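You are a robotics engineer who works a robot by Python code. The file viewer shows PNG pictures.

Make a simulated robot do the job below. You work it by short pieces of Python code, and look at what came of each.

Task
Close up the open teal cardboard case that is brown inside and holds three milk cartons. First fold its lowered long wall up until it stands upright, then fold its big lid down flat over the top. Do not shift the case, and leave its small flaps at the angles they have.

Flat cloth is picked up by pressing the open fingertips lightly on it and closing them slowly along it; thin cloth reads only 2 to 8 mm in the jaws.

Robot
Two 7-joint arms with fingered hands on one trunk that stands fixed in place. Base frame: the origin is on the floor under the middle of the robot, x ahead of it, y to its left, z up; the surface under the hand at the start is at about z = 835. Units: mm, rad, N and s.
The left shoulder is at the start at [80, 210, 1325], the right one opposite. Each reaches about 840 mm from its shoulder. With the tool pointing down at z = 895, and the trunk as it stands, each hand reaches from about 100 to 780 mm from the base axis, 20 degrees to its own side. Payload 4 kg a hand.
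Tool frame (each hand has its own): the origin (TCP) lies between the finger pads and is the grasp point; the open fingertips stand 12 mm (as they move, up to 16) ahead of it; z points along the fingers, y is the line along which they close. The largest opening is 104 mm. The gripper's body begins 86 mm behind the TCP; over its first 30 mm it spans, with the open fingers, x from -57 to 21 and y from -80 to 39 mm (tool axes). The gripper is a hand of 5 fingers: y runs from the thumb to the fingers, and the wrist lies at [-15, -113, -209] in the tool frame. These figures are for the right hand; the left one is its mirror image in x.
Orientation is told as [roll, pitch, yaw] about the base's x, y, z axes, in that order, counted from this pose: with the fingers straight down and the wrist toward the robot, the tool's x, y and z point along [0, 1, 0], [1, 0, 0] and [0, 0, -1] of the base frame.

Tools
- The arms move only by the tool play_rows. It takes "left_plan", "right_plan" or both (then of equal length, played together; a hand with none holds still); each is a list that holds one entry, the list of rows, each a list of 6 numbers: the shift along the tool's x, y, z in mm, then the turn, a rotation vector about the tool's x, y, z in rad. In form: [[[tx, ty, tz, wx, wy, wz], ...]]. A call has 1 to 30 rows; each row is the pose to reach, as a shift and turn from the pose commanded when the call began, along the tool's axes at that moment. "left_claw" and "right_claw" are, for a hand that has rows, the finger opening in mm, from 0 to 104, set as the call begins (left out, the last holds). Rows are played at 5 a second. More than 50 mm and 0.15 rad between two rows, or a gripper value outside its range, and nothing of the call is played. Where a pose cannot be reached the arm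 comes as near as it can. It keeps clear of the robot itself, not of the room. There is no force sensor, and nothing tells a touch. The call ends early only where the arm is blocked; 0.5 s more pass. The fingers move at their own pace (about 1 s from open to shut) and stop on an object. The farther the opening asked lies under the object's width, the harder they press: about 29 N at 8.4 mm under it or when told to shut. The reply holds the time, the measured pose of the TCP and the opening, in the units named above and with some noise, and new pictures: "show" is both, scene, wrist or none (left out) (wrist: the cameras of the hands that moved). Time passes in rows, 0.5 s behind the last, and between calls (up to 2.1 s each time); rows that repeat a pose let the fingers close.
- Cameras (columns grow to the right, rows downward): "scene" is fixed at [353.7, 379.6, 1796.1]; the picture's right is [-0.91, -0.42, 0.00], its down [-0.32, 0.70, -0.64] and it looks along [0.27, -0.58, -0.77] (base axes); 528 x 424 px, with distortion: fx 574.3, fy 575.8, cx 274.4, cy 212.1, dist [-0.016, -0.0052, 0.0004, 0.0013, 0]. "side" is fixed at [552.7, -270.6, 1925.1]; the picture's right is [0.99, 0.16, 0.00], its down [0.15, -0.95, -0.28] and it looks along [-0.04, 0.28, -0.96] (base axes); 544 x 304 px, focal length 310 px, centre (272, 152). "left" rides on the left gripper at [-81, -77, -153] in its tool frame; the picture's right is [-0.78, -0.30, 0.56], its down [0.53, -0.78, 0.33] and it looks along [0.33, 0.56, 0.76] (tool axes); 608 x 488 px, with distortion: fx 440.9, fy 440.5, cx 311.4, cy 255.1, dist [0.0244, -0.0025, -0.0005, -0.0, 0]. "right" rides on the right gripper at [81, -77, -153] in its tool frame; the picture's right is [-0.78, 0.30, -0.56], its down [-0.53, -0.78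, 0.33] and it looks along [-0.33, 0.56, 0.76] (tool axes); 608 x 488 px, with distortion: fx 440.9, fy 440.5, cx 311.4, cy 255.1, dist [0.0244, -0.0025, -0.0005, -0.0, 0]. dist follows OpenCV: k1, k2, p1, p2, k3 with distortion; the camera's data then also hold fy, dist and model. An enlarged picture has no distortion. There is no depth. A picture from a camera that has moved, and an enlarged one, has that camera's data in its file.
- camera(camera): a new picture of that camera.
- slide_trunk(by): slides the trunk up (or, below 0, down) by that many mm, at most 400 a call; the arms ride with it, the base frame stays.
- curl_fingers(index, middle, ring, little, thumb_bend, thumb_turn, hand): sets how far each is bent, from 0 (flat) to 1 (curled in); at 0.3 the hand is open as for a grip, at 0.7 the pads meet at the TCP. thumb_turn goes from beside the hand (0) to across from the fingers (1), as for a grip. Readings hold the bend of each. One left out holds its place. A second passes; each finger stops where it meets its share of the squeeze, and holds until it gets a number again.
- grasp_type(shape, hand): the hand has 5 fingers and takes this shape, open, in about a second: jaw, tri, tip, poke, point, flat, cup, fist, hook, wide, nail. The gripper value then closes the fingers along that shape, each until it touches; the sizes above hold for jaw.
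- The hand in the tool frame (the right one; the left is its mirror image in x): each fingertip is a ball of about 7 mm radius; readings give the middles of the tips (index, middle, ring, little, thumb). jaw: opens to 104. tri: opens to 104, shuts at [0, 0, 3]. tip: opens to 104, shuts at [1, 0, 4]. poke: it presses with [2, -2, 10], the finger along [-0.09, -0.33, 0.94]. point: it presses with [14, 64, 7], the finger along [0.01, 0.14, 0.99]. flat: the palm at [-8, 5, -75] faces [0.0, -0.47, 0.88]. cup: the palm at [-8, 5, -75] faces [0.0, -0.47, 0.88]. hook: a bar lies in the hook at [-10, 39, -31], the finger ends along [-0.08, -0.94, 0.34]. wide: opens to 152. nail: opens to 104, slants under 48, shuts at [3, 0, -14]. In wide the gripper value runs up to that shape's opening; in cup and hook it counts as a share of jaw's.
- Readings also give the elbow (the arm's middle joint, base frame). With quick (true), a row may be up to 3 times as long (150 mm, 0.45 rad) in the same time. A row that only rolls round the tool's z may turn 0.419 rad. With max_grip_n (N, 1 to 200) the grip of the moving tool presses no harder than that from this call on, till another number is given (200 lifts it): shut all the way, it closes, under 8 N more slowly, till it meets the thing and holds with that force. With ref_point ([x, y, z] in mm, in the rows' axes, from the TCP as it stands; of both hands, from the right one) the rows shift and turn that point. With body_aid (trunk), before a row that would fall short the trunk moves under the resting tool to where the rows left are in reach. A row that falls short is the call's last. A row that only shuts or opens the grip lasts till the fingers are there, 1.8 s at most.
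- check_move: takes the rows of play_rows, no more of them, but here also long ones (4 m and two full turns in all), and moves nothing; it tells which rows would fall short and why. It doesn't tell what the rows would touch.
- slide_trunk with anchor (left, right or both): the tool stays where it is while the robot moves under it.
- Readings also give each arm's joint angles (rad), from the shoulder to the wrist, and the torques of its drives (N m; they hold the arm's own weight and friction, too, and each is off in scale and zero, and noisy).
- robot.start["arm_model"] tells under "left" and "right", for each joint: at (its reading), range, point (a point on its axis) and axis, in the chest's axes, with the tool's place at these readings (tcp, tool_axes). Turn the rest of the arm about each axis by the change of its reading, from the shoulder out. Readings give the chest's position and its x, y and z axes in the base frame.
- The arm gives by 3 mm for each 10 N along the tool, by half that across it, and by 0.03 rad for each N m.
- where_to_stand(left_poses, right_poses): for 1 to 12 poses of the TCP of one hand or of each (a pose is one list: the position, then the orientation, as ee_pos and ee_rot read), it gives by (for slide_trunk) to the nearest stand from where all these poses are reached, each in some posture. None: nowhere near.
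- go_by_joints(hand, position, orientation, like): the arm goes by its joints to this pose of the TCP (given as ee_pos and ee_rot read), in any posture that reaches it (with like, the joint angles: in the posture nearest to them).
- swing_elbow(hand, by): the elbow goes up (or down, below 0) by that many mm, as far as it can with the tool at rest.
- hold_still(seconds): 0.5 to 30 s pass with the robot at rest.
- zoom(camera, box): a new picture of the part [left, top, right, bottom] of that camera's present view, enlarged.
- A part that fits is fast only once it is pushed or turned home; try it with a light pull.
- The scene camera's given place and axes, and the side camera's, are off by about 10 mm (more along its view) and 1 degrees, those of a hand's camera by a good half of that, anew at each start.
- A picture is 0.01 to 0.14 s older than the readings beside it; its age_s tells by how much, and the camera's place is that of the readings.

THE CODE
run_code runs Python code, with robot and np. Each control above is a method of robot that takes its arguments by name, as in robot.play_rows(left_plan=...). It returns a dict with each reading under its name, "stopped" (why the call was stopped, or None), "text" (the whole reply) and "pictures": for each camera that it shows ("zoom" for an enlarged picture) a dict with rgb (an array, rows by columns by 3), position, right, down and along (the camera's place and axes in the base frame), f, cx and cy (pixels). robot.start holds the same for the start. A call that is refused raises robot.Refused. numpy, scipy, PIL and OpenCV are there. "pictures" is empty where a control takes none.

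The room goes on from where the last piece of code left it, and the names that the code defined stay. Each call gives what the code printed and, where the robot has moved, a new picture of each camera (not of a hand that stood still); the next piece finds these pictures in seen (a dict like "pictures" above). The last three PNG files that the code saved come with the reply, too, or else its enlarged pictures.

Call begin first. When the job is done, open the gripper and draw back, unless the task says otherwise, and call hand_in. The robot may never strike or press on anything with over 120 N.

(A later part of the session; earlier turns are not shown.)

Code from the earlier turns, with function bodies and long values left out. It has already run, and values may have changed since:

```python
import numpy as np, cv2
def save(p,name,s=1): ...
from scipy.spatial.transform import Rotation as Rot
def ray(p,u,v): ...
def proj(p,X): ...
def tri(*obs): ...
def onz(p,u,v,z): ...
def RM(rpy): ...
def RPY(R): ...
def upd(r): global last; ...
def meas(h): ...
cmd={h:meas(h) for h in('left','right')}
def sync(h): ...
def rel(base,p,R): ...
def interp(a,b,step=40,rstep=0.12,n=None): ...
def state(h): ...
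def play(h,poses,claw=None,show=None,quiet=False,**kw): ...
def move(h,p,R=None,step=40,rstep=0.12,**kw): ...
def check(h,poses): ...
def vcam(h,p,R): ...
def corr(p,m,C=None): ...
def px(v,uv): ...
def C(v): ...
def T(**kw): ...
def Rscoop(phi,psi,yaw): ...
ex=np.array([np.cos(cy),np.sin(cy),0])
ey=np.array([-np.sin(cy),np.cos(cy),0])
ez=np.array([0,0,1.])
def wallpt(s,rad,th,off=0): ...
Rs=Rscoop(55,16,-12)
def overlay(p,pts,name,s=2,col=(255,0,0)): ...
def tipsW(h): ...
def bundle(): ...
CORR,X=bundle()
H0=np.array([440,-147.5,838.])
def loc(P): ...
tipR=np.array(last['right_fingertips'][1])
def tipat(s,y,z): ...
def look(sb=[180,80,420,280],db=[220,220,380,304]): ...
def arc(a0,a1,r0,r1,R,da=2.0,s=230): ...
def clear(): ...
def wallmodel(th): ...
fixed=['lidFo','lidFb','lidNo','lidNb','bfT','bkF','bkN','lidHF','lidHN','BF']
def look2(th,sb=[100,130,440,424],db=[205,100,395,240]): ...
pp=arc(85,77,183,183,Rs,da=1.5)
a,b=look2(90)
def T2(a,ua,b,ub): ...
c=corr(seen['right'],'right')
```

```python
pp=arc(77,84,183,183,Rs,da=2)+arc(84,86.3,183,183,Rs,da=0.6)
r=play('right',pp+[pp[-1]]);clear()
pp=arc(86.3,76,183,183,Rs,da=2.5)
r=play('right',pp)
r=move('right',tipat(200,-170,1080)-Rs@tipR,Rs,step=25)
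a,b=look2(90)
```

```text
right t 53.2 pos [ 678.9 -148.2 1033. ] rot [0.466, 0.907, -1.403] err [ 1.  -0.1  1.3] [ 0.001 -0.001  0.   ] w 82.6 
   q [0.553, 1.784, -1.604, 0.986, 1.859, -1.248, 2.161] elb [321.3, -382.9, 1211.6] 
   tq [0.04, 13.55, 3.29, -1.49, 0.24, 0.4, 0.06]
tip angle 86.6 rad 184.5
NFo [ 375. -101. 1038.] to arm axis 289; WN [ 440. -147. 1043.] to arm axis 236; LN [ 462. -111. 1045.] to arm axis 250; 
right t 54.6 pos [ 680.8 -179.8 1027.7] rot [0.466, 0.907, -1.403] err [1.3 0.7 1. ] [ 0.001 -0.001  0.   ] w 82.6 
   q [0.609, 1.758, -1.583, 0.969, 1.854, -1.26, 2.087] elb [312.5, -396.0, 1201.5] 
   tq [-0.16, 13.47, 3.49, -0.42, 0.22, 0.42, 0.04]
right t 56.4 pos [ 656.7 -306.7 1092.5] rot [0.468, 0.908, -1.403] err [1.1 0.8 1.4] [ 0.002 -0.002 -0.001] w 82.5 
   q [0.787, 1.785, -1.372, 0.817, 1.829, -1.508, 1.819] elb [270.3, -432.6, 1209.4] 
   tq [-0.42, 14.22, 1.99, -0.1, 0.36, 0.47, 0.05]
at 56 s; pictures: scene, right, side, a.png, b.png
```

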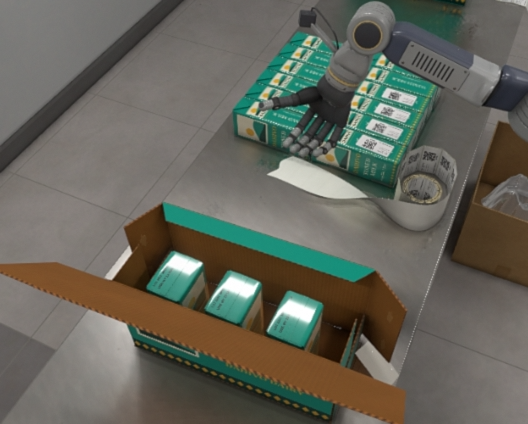

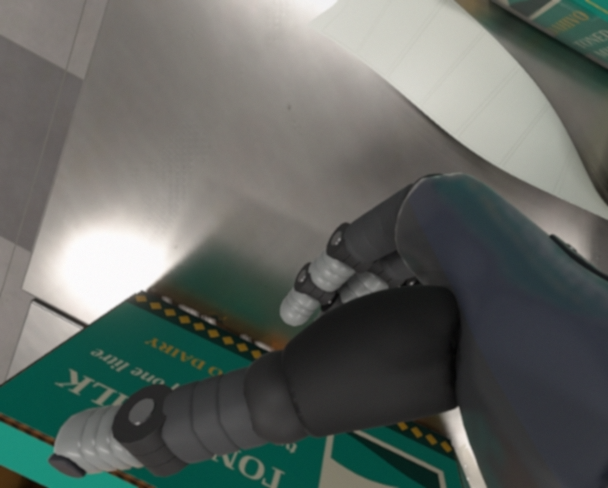

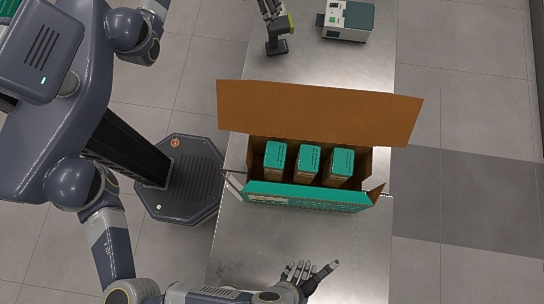

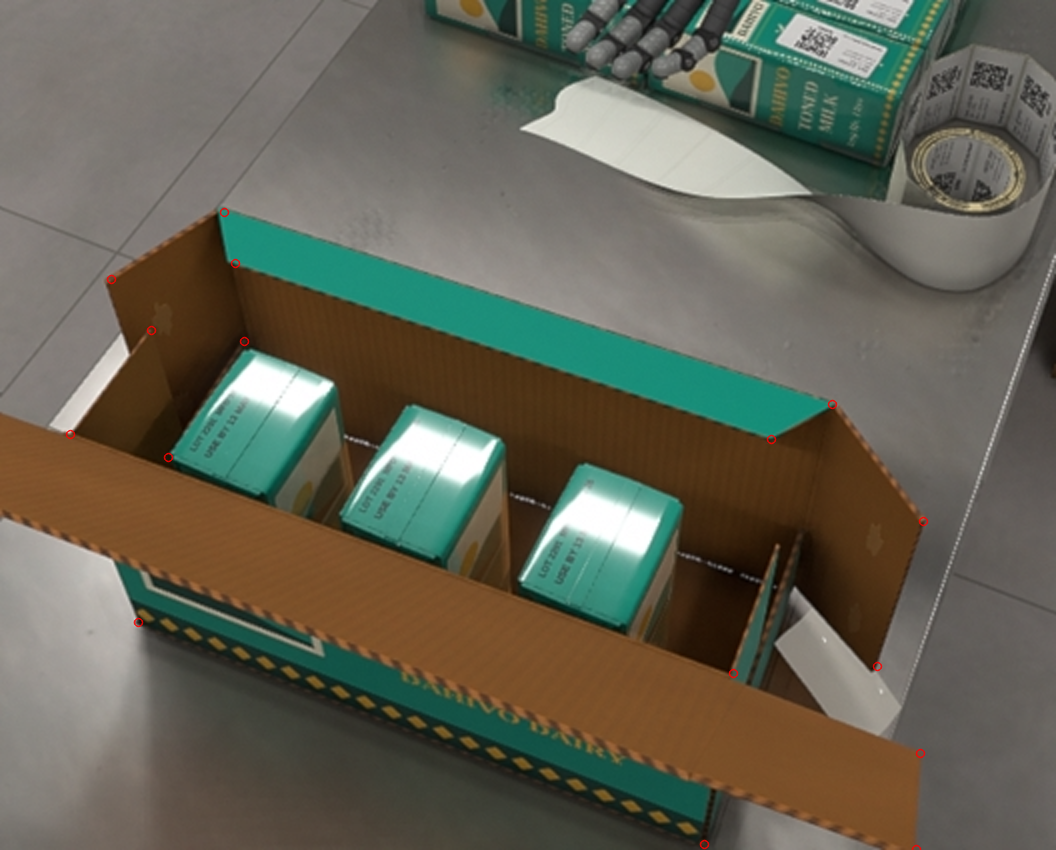

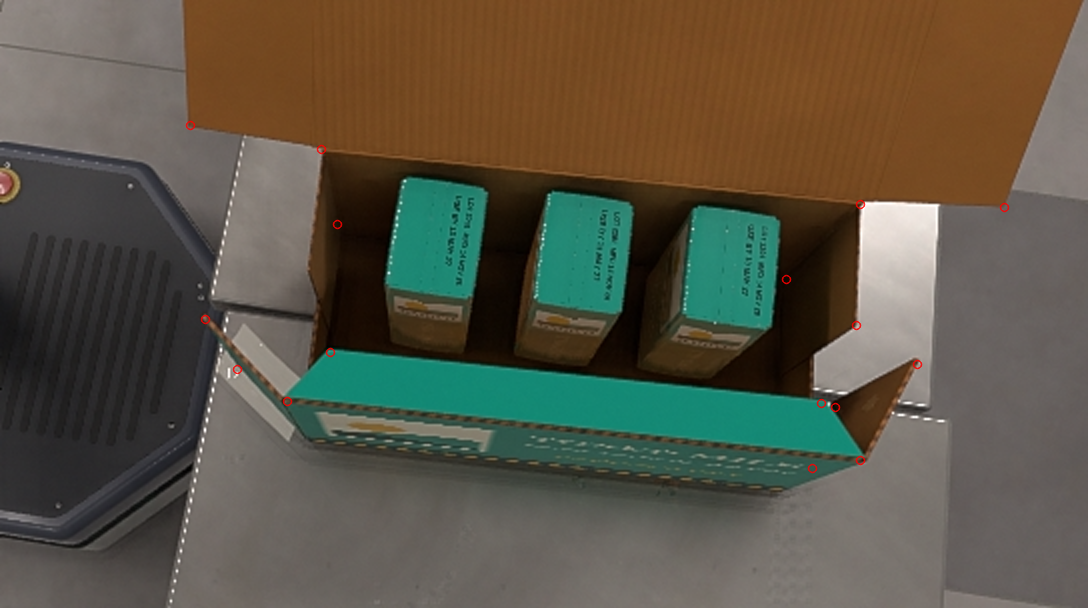

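```python
r=upd(robot.slide_trunk(by=190));print(r['stopped'],r['chest position'])
for h in('left','right'):
    cmd[h]=(cmd[h][0]+np.array([0,0,190.]),cmd[h][1]);state(h)
for i in range(2): r=upd(robot.curl_fingers(index=.68,middle=.7,ring=.7,little=.72,thumb_bend=0.2,thumb_turn=0.6,hand='left'))
print(r['left_bend'],r['left_fingertips']);state('left')
ftL=np.array(r['left_fingertips']);tipL=ftL[1]
def RL(phi,psi,yaw): return np.diag([1,-1,1.])@Rscoop(phi,psi,yaw)@np.diag([-1,1,1.])
E=np.array([ex,ey,ez]).T
for a in [(55,16,-17),(40,14,-17),(25,10,-17),(25,14,-25)]:
    R=RL(*a);print(a,np.round(RPY(R),2),np.round((ftL-tipL)@R.T@E,1).tolist(),np.round(R@(np.array([15,-113,-209])-tipL)))
LH=H0+ey*172.5+ez*211
def lidpt(s,rad,th,off=0):
    t=np.radians(th);d=ey*np.cos(t)+ez*np.sin(t);n=ey*np.sin(t)-ez*np.cos(t)
    return LH+ex*s+d*rad+n*off
def RLid(th):
    u=np.clip((th-60)/110,0,1);return RL(55-30*u,16-5*u,-17-3*u)
def lidpose(th,off=10,rad=148,s=165):
    R=RLid(th);return (lidpt(s,rad,th,off)-R@tipL,R)
pre=lidpose(51,60)
pp=interp(cmd['left'],(pre[0]+[0,80,60],pre[1]))
c=check('left',[pp[-1],pre]+[lidpose(t) for t in(51,70,90,110,130,150,165,180)])
```

```text
None [2.9, 1.2, 1334.9]
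left t 59.4 pos [ 399.6  399.7 1320. ] rot [0.001, 0.0, -0.703] err [-0.4 -0.3  0. ] [ 0.001 -0.001 -0.003] w 103.6 
   q [1.457, 1.583, -0.824, 1.497, 1.913, -1.766, -0.492] elb [99.7, 511.0, 1325.9] 
   tq [0.37, 13.2, 5.3, -0.72, 0.45, 0.65, -0.04]
right t 59.4 pos [ 657.6 -307.  1282.1] rot [0.468, 0.908, -1.403] err [2.  0.5 1. ] [ 0.002 -0.002 -0.001] w 82.6 
   q [0.787, 1.785, -1.358, 0.817, 1.819, -1.517, 1.82] elb [272.8, -432.1, 1395.3] 
   tq [-0.22, 14.73, 3.01, -0.08, 0.41, 0.35, 0.09]
[0.69, 0.7, 0.7, 0.72, 0.18, 0.62] [[-5.4, 10.9, 4.5], [10.9, 7.3, 4.0], [27.0, 8.1, -0.2], [40.8, 5.9, -14.3], [-58.3, -67.4, -16.9]]
left t 62.1 pos [ 398.1  399.7 1320.7] rot [0.001, 0.0, -0.703] err [-1.9 -0.3  0.7] [ 0.001 -0.001 -0.003] w 80.5 
   q [1.461, 1.585, -0.82, 1.499, 1.918, -1.768, -0.489] elb [100.0, 511.1, 1323.2] 
   tq [0.19, 12.49, 4.78, -0.75, 0.33, 0.67, -0.04]
(55, 16, -17) [-0.46  0.91  1.49] [[15.6, 5.7, 1.4], [0.0, 0.0, 0.0], [-16.4, -0.1, -2.8], [-34.5, 5.9, 3.0], [51.3, -13.5, 89.4]] [-93.  82. 211.]
(40, 14, -17) [-0.31  0.67  1.67] [[15.4, 6.4, 1.3], [0.0, 0.0, 0.0], [-16.6, -0.8, -1.3], [-34.2, 2.3, 7.2], [60.8, -29.7, 78.9]] [-73.  25. 232.]
(25, 10, -17) [-0.19  0.43  1.79] [[15.1, 7.0, 0.9], [0.0, 0.0, 0.0], [-16.6, -1.6, 0.6], [-33.0, -1.7, 11.7], [72.0, -42.4, 61.8]] [-39. -32. 239.]
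(25, 14, -25) [-0.27  0.42  1.89] [[13.9, 9.0, 2.0], [0.0, 0.0, 0.0], [-16.2, -3.9, -0.5], [-33.1, -6.6, 9.4], [73.1, -33.7, 65.8]] [-49. -44. 236.]
every row is in reach
left fingertips at the last pose, as now bent (base frame): [[617.0, -107.0, 1062.0], [602.0, -115.0, 1060.0], [586.0, -118.0, 1060.0], [569.0, -121.0, 1071.0], [677.0, -150.0, 1123.0]]
at 62 s; pictures: scene, right, left, side
```

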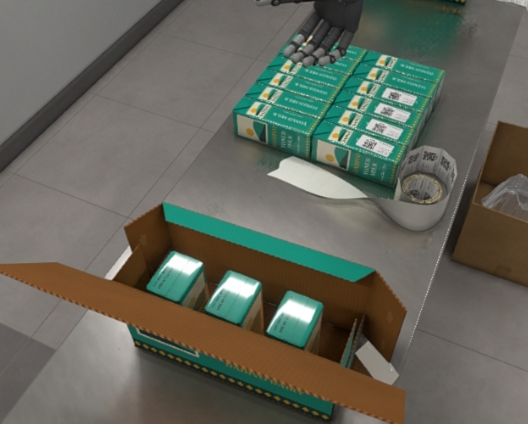

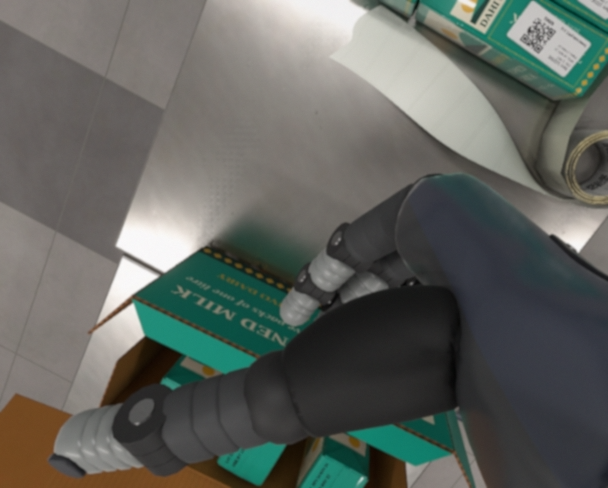

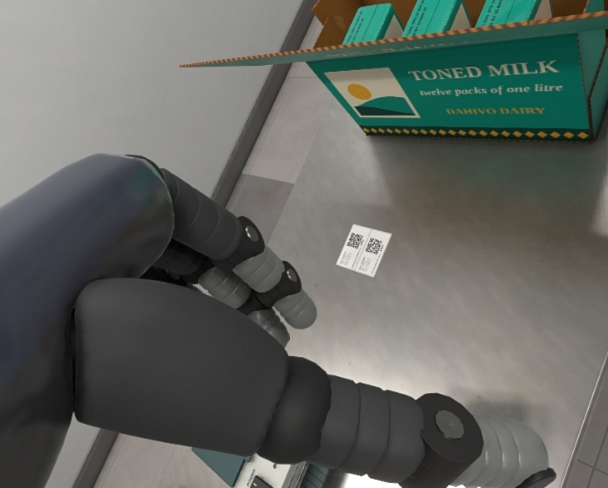

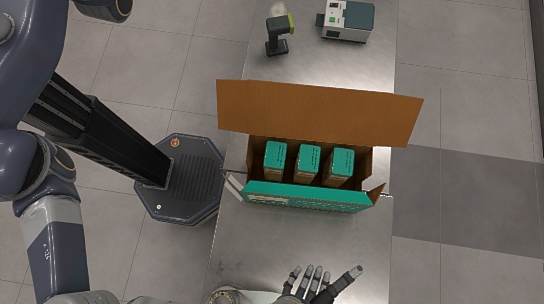

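```python
pr=interp(cmd['right'],([450,-430,1260],RM([0,-0.3,0.9])))
c=check('right',pr)
if 'every row' in c['text']: r=play('right',pr)
pp=interp(cmd['left'],(pre[0]+[0,80,60],pre[1]),35,0.11)
c=check('left',pp)
if 'every row' in c['text']:
    r=play('left',pp)
    print([loc(t).tolist() for t in tipsW('left')])
```

```text
every row is in reach
right fingertips at the last pose, as now bent (base frame): [[454.0, -416.0, 1260.0], [464.0, -430.0, 1259.0], [477.0, -441.0, 1262.0], [488.0, -458.0, 1275.0], [362.0, -447.0, 1257.0]]
right t 67.0 pos [ 449.8 -430.4 1261. ] rot [0.0, -0.307, 0.901] err [-0.2 -0.4  1. ] [ 0.005 -0.004  0.001] w 82.5 
   q [1.412, 1.36, -0.897, 1.253, 1.995, -1.658, -0.967] elb [110.4, -501.4, 1266.3] 
   tq [-0.7, 12.8, 3.51, 1.85, 1.07, 0.48, 0.13]
every row is in reach
left fingertips at the last pose, as now bent (base frame): [[603.0, 259.0, 1190.0], [588.0, 252.0, 1187.0], [571.0, 251.0, 1184.0], [553.0, 256.0, 1191.0], [640.0, 242.0, 1277.0]]
left t 72.7 pos [ 597.1  253.8 1200.6] rot [-0.462, 0.909, 1.49] err [-0.8 -0.1  3.4] [-0.002  0.001 -0.004] w 80.5 
   q [0.974, 1.555, -1.335, 1.389, 1.583, -1.384, 2.229] elb [233.3, 470.6, 1330.4] 
   tq [0.97, 13.63, 6.18, 0.82, 0.02, 0.44, -0.12]
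[[183.7, 397.8, 353.0], [168.0, 392.2, 351.7], [151.6, 392.1, 348.9], [133.6, 398.2, 354.6], [219.3, 378.7, 441.0]]
at 73 s; pictures: scene, right, left, side
```

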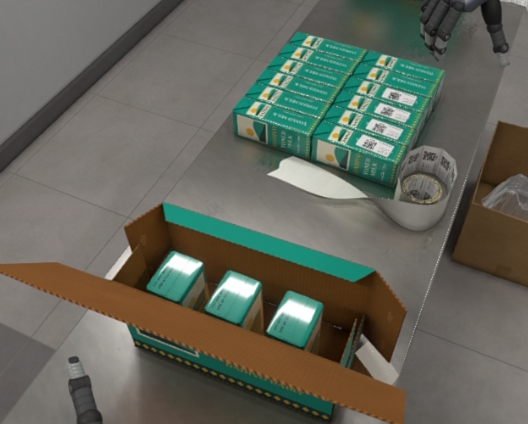

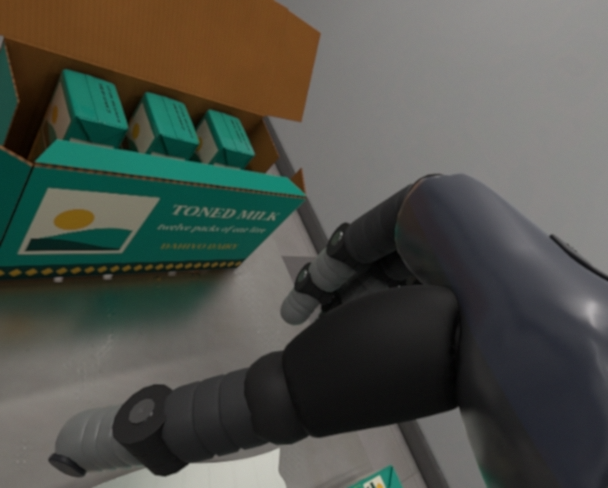

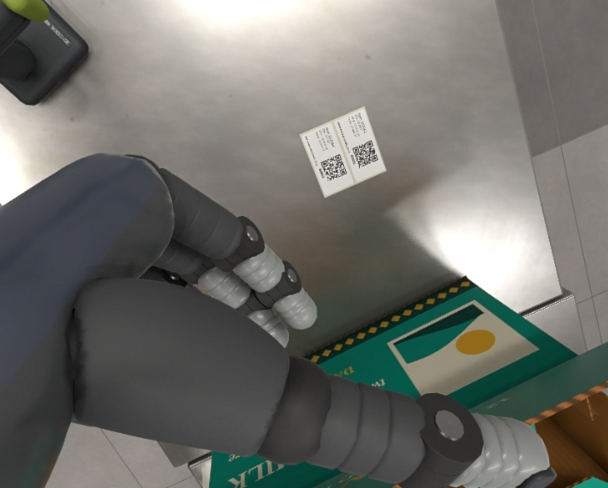

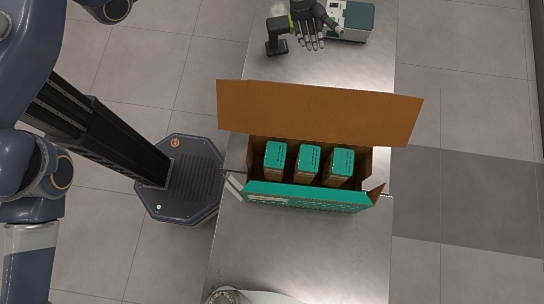

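```python
cmd['left']=(cmd['left'][0]+np.array([0,0,2.0]),cmd['left'][1])
c0=lidpose(51,12)
pp=interp(cmd['left'],(c0[0]+ey*55,c0[1]),20)+interp((c0[0]+ey*55,c0[1]),c0,8)+[lidpose(t) for t in np.arange(53,81,2.5)]
r=play('left',pp)
print([loc(t).tolist() for t in tipsW('left')])
def lidmodel(th):
    Rw=Rot.from_rotvec(ex*np.radians(th-51.3)).as_matrix()
    return {n:LH+Rw@(X[n]-LH) for n in('lidFo','lidFb','lidNo','lidNb','lidN')}
def look3(th,sb=[0,100,440,424],db=[190,70,430,240]):
    a=robot.zoom(camera='scene',box=sb)['pictures']['zoom'];b=robot.zoom(camera='side',box=db)['pictures']['zoom']
    P=np.array(list(wallmodel(90).values())+list(lidmodel(th).values())+[X[n] for n in('bkF','bkN','lidHF','lidHN')])
    overlay(corr(a,'scene'),P,'a.png');overlay(corr(b,'side'),P,'b.png');return corr(a,'scene'),corr(b,'side')
a,b=look3(80.5)
```

```text
left t 78.3 pos [ 601.5   67.6 1203.7] rot [-0.398, 0.825, 1.579] err [-1.9 -0.3 -0.3] [-0.002 -0.004  0.   ] w 80.5 
   q [0.504, 1.656, -1.415, 1.386, 1.463, -1.435, 2.738] elb [330.6, 372.8, 1363.8] 
   tq [0.49, 13.26, 5.59, -0.52, -0.31, 0.4, -0.04]
[[178.6, 212.7, 356.3], [163.1, 206.6, 355.0], [145.2, 205.9, 352.5], [128.6, 210.9, 359.6], [218.1, 187.5, 441.1]]
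at 78 s; pictures: scene, left, side, a.png, b.png
```

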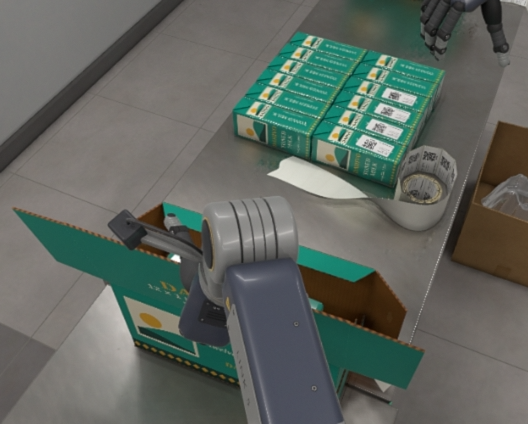

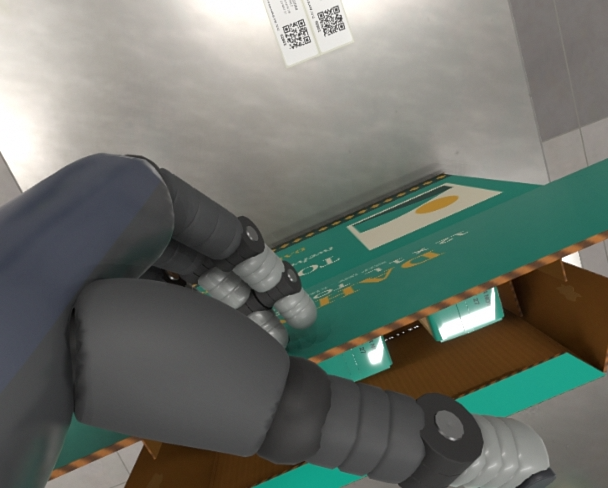

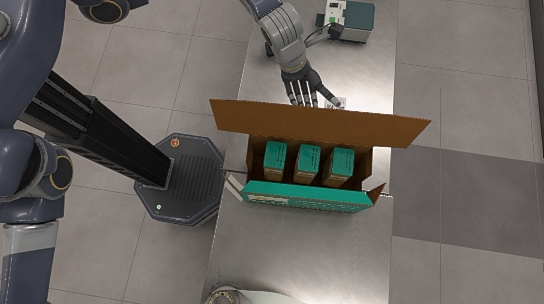

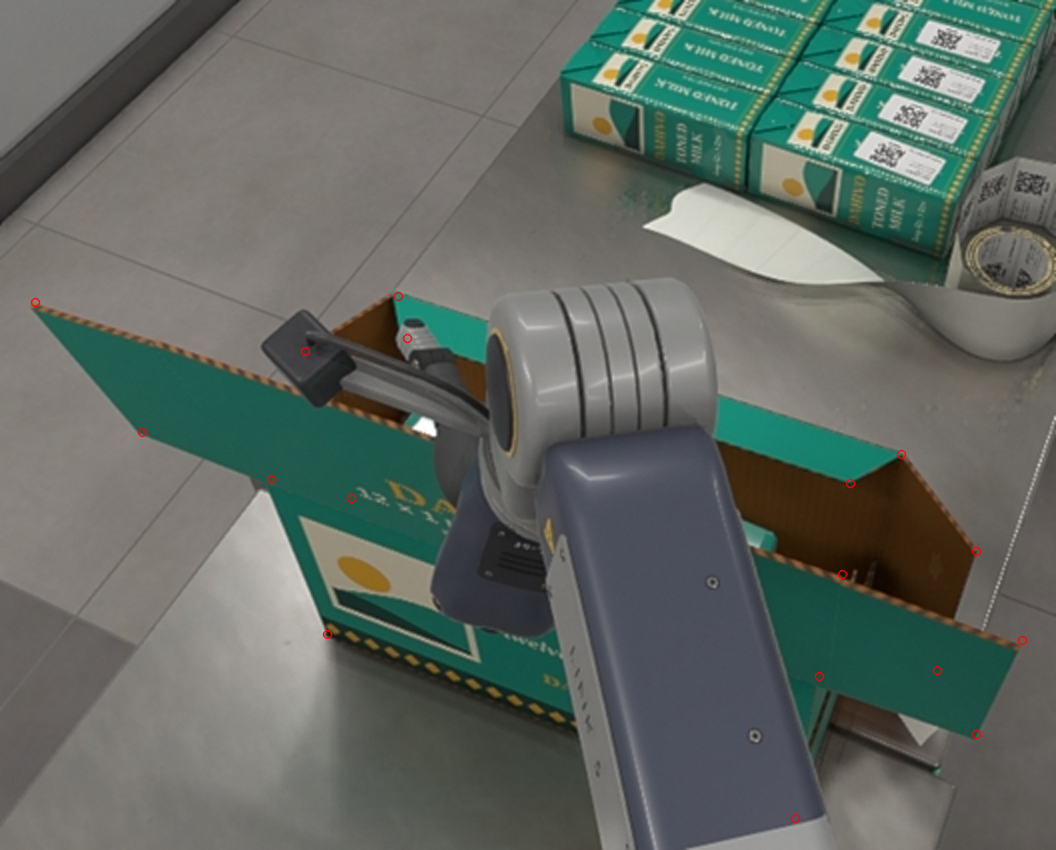

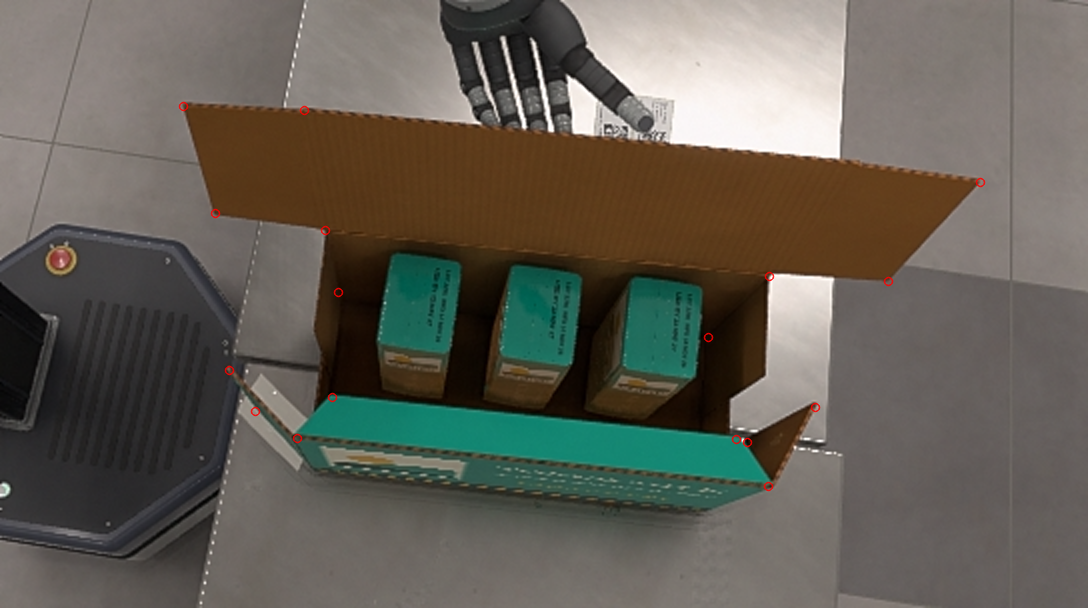

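```python
c=check('left',[lidpose(t) for t in np.arange(84,181,4)])
if 'every row' in c['text']:
    r=play('left',[lidpose(t) for t in np.arange(82.5,130.1,2.5)])
    print([loc(t).tolist() for t in tipsW('left')])
    a,b=look3(130)
```

```text
every row is in reach
left fingertips at the last pose, as now bent (base frame): [[617.0, -107.0, 1060.0], [602.0, -115.0, 1058.0], [585.0, -119.0, 1058.0], [569.0, -121.0, 1069.0], [677.0, -150.0, 1121.0]]
left t 82.8 pos [ 607.6  -54.3 1176.3] rot [-0.276, 0.61, 1.742] err [-2.8  0.8 -2.3] [-0.001 -0.002  0.002] w 80.5 
   q [-0.056, 1.703, -1.559, 0.911, 1.445, -1.614, 2.859] elb [378.0, 210.8, 1379.8] 
   tq [0.34, 16.98, 4.26, -0.72, -0.29, -0.08, -0.11]
[[177.4, 93.1, 329.7], [162.3, 86.0, 328.5], [145.4, 82.9, 328.2], [128.3, 86.0, 337.1], [227.5, 54.8, 403.3]]
at 83 s; pictures: scene, left, side, a.png, b.png
```

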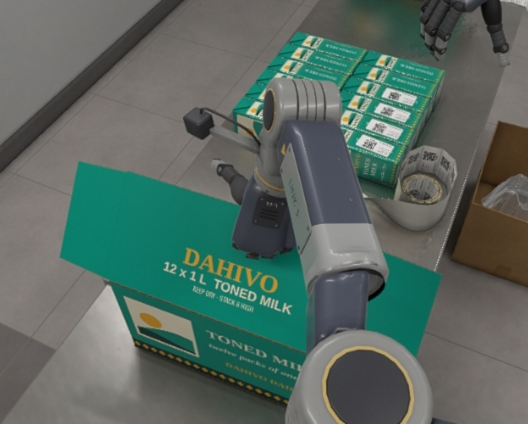

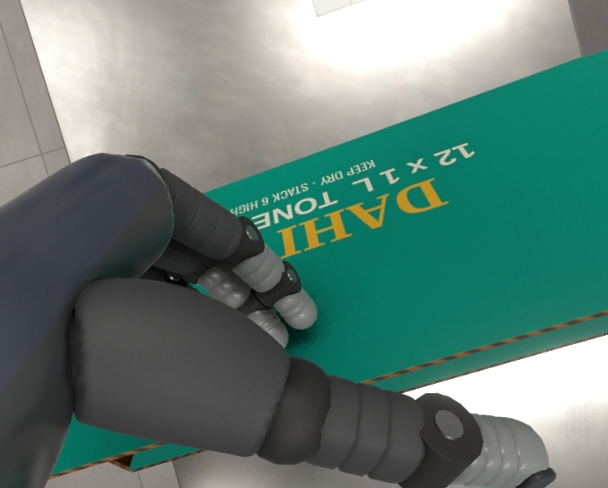

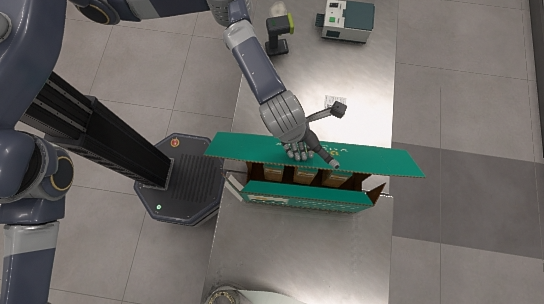

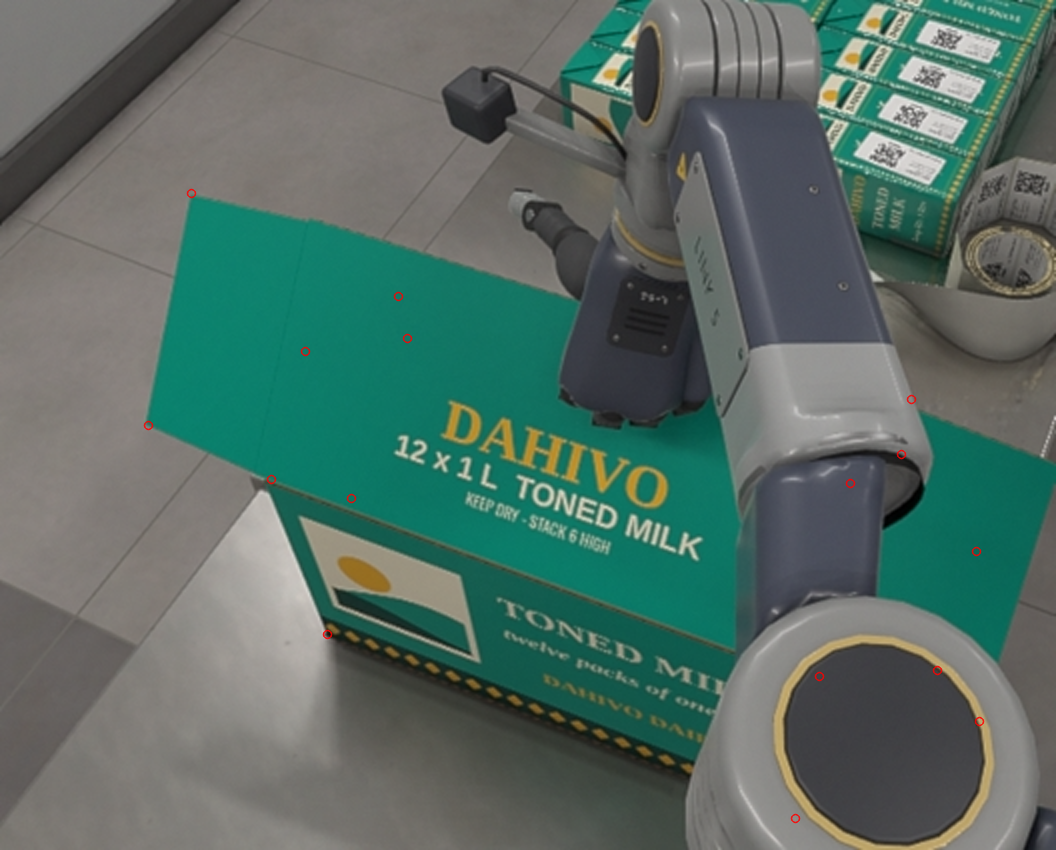

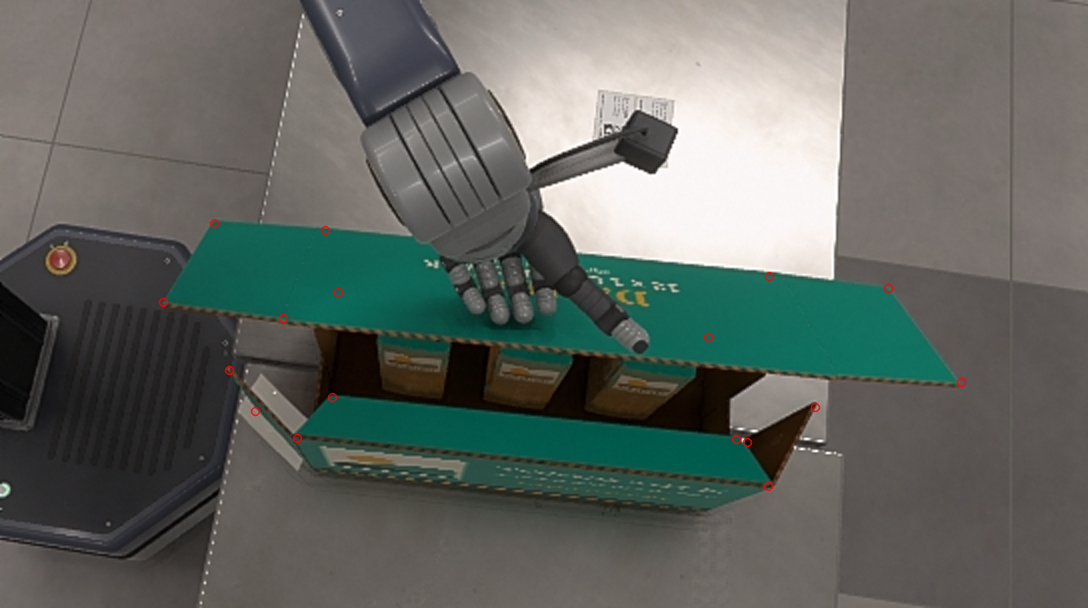

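```python
r=play('left',[lidpose(t) for t in np.arange(132,172.1,2.0)]+[lidpose(172)])
print([loc(t).tolist() for t in tipsW('left')])
a,b=look3(172)
zr=robot.zoom(camera='right',box=[0,40,360,300])['pictures']['zoom'];save(zr,'c.png',2)
```

```text
left t 87.8 pos [ 612.2 -112.5 1086.6] rot [-0.213, 0.428, 1.829] err [-1.8  1.2 -1.6] [ 0.    -0.002 -0.001] w 80.4 
   q [-0.548, 1.538, -1.623, 0.18, 1.349, -1.62, 2.665] elb [344.4, 69.2, 1331.9] 
   tq [0.37, 19.19, 0.67, -0.36, -0.46, -0.2, -0.01]
[[178.0, 36.4, 241.1], [163.2, 28.6, 239.9], [146.6, 24.6, 240.4], [130.1, 25.2, 251.0], [236.2, -10.4, 302.8]]
at 88 s; pictures: scene, left, side, a.png, b.png, c.png
```

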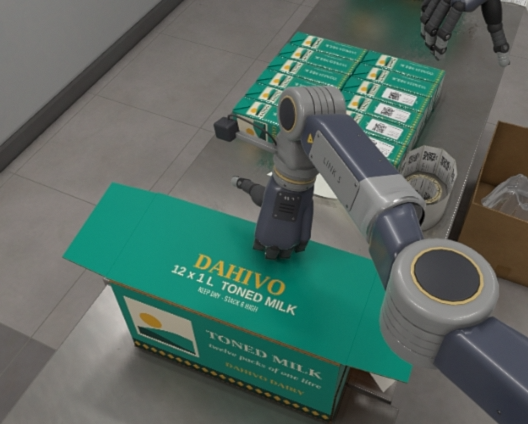

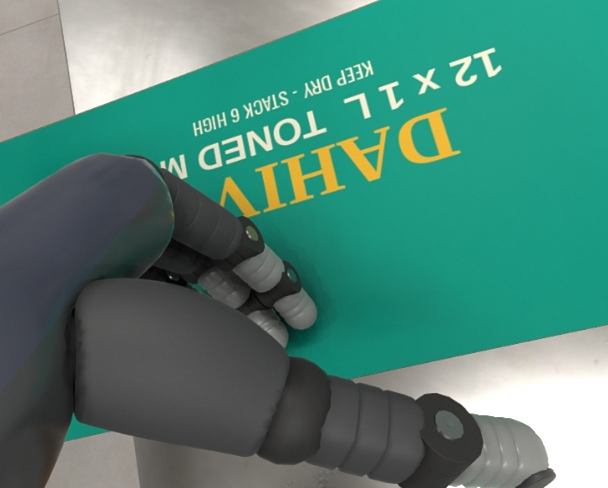

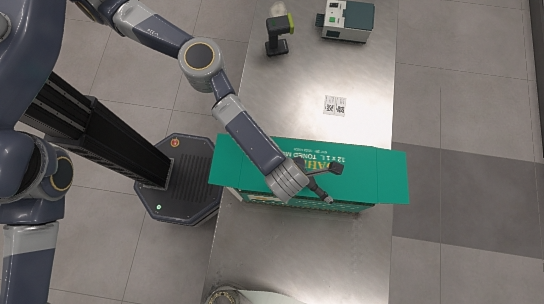

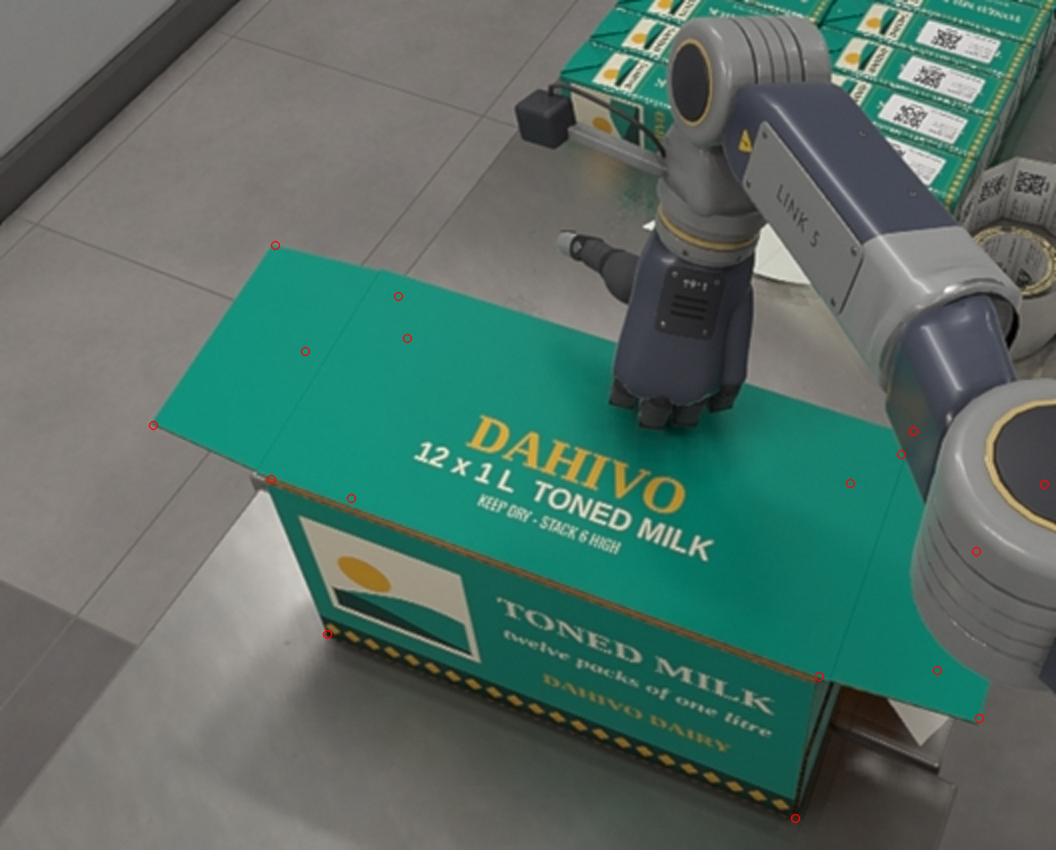

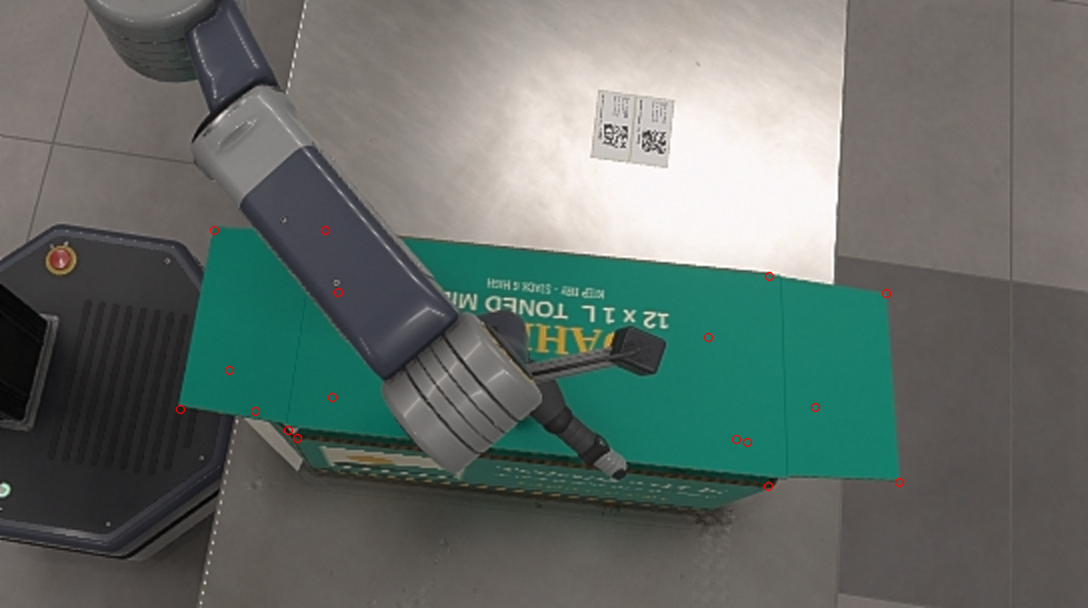

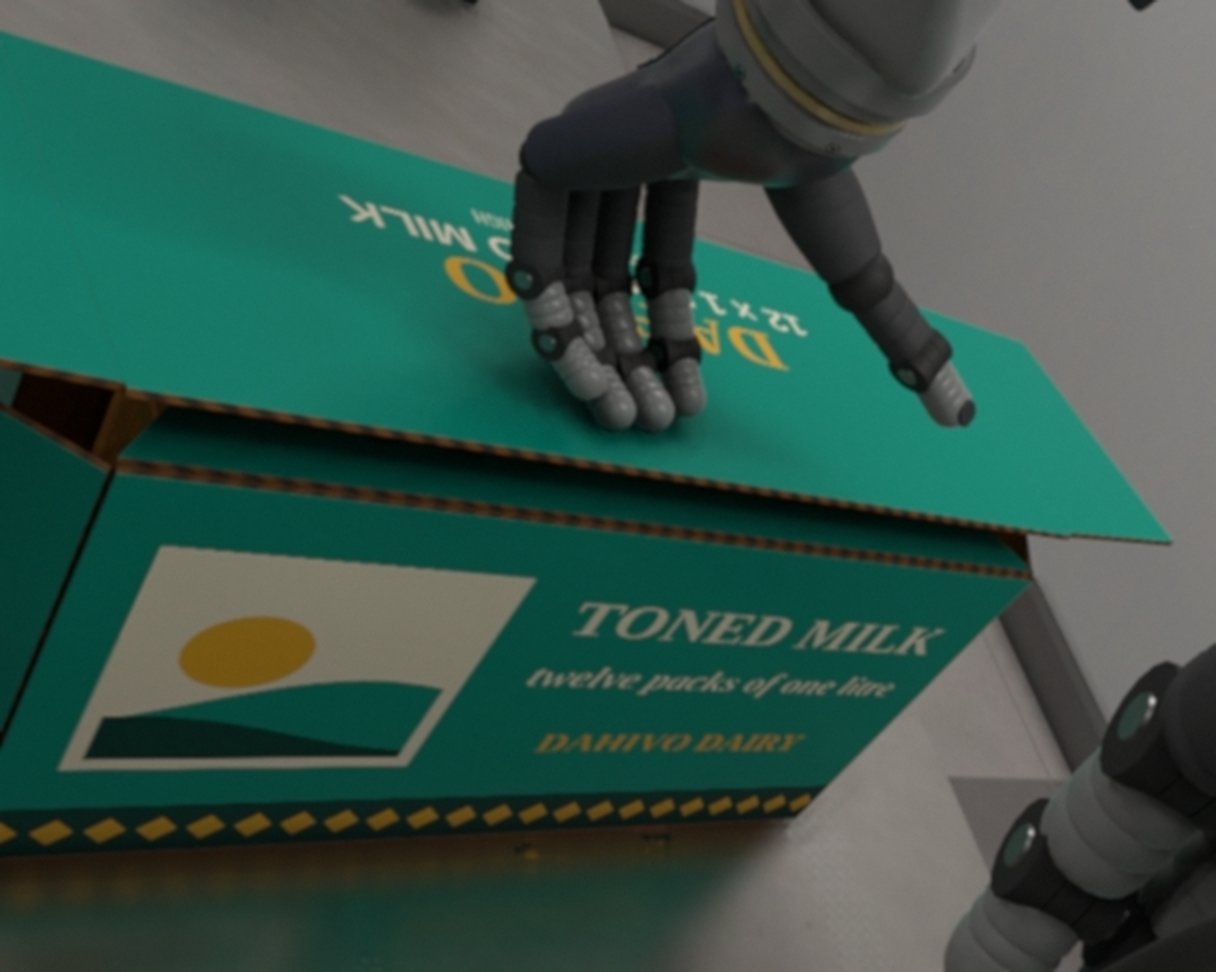

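```python
Re=RL(30,12,-20)
print(np.round((ftL-tipL)@Re.T@E,1).tolist())
Rs_=[p[1] for p in interp(cmd['left'],(cmd['left'][0],Re),n=6)]
pp=[(lidpt(165,148,t,10)-R@tipL,R) for t,R in zip(np.linspace(173,177.5,6),Rs_)]
r=play('left',pp+[pp[-1]])
print([loc(t).tolist() for t in tipsW('left')])
zr=robot.zoom(camera='right',box=[0,80,330,260])['pictures']['zoom'];save(zr,'c.png',2)
```

```text
[[14.8, 7.6, 1.2], [0.0, 0.0, 0.0], [-16.5, -2.2, -0.2], [-33.6, -2.1, 10.0], [69.7, -35.1, 68.6]]
left t 90.0 pos [ 612.2 -116.2 1074.1] rot [-0.239, 0.509, 1.802] err [-1.5 -0.7 -0.6] [0.002 0.002 0.001] w 80.4 
   q [-0.415, 1.538, -1.705, 0.429, 1.438, -1.522, 2.794] elb [364.3, 107.4, 1335.6] 
   tq [0.32, 17.98, 2.16, -0.67, -0.43, 0.0, -0.04]
[[178.3, 32.0, 228.1], [163.1, 25.1, 228.1], [146.7, 20.7, 227.0], [129.9, 22.3, 236.9], [233.3, -10.8, 295.3]]
at 90 s; pictures: scene, left, side, c.png
```

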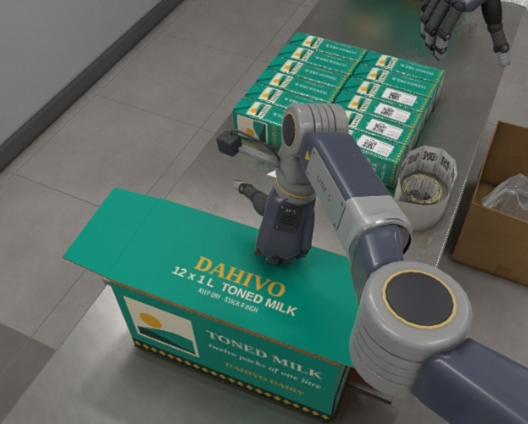

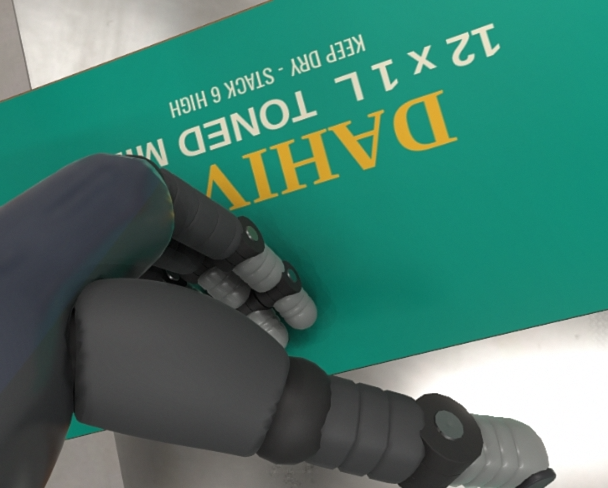

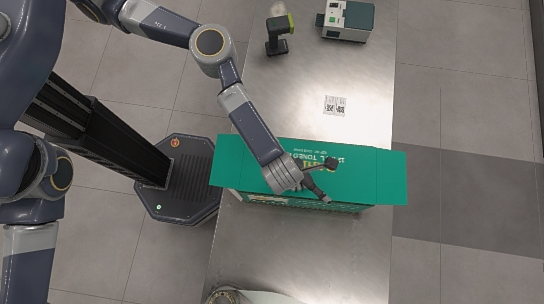

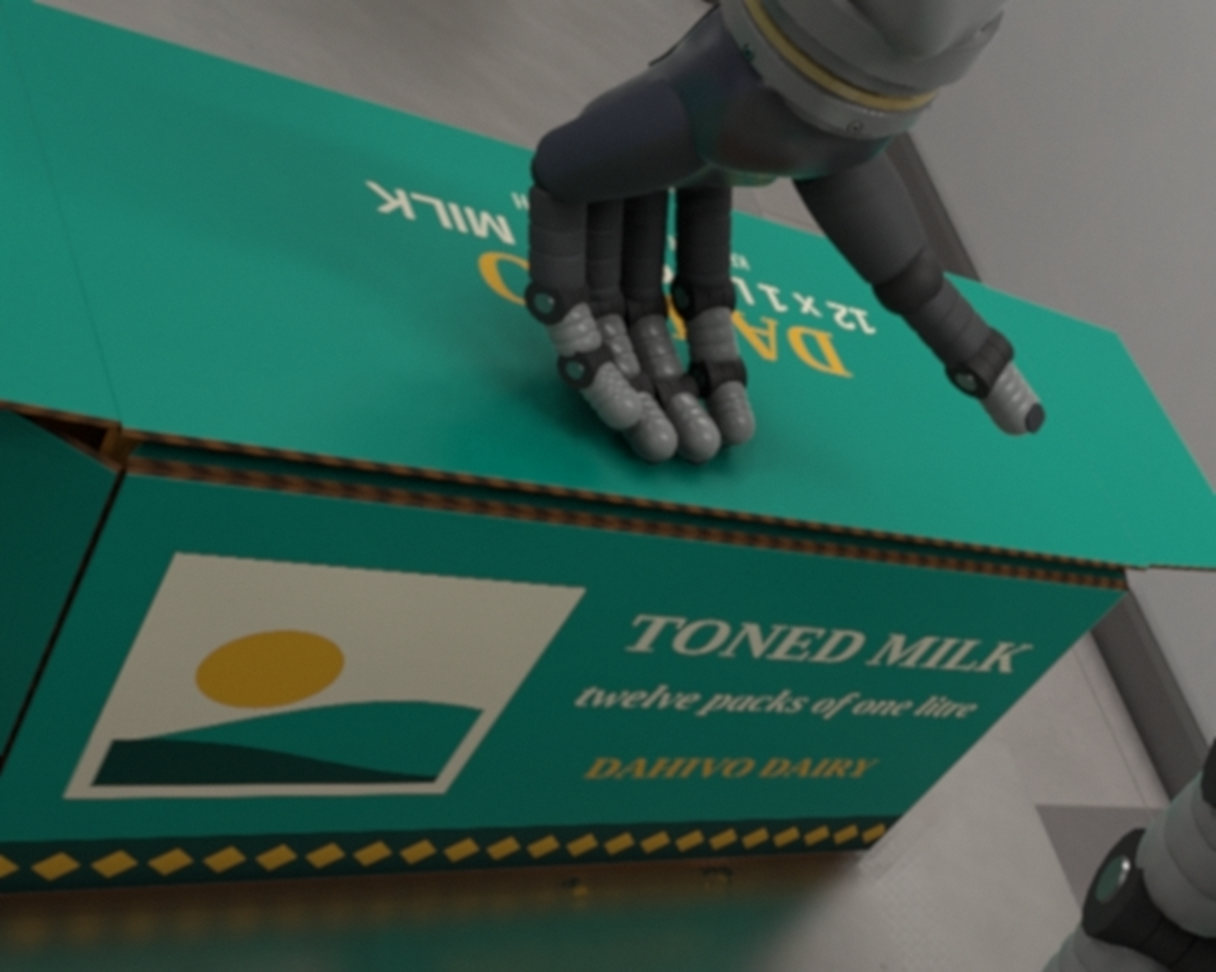

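```python
p=cmd['left'][0]
pp=interp(cmd['left'],(p-ez*5,Re),1.3)
r=play('left',pp+[pp[-1]])
print([loc(t).tolist() for t in tipsW('left')])
zr=robot.zoom(camera='right',box=[0,80,330,260])['pictures']['zoom'];save(zr,'c.png',2)
zr2=robot.zoom(camera='right',box=[0,120,130,210])['pictures']['zoom'];save(zr2,'b.png',2)
```

```text
left t 91.4 pos [ 611.7 -114.9 1068.5] rot [-0.239, 0.509, 1.802] err [-2.   0.6 -1.2] [0.002 0.002 0.001] w 80.4 
   q [-0.415, 1.525, -1.703, 0.428, 1.433, -1.513, 2.796] elb [361.9, 104.9, 1330.3] 
   tq [0.52, 18.19, 1.96, -0.26, -0.33, -0.11, -0.07]
[[177.8, 33.4, 222.5], [162.7, 25.5, 221.4], [146.2, 22.0, 221.4], [129.4, 23.6, 231.3], [232.9, -9.5, 289.7]]
at 91 s; pictures: scene, left, side, c.png, b.png
```

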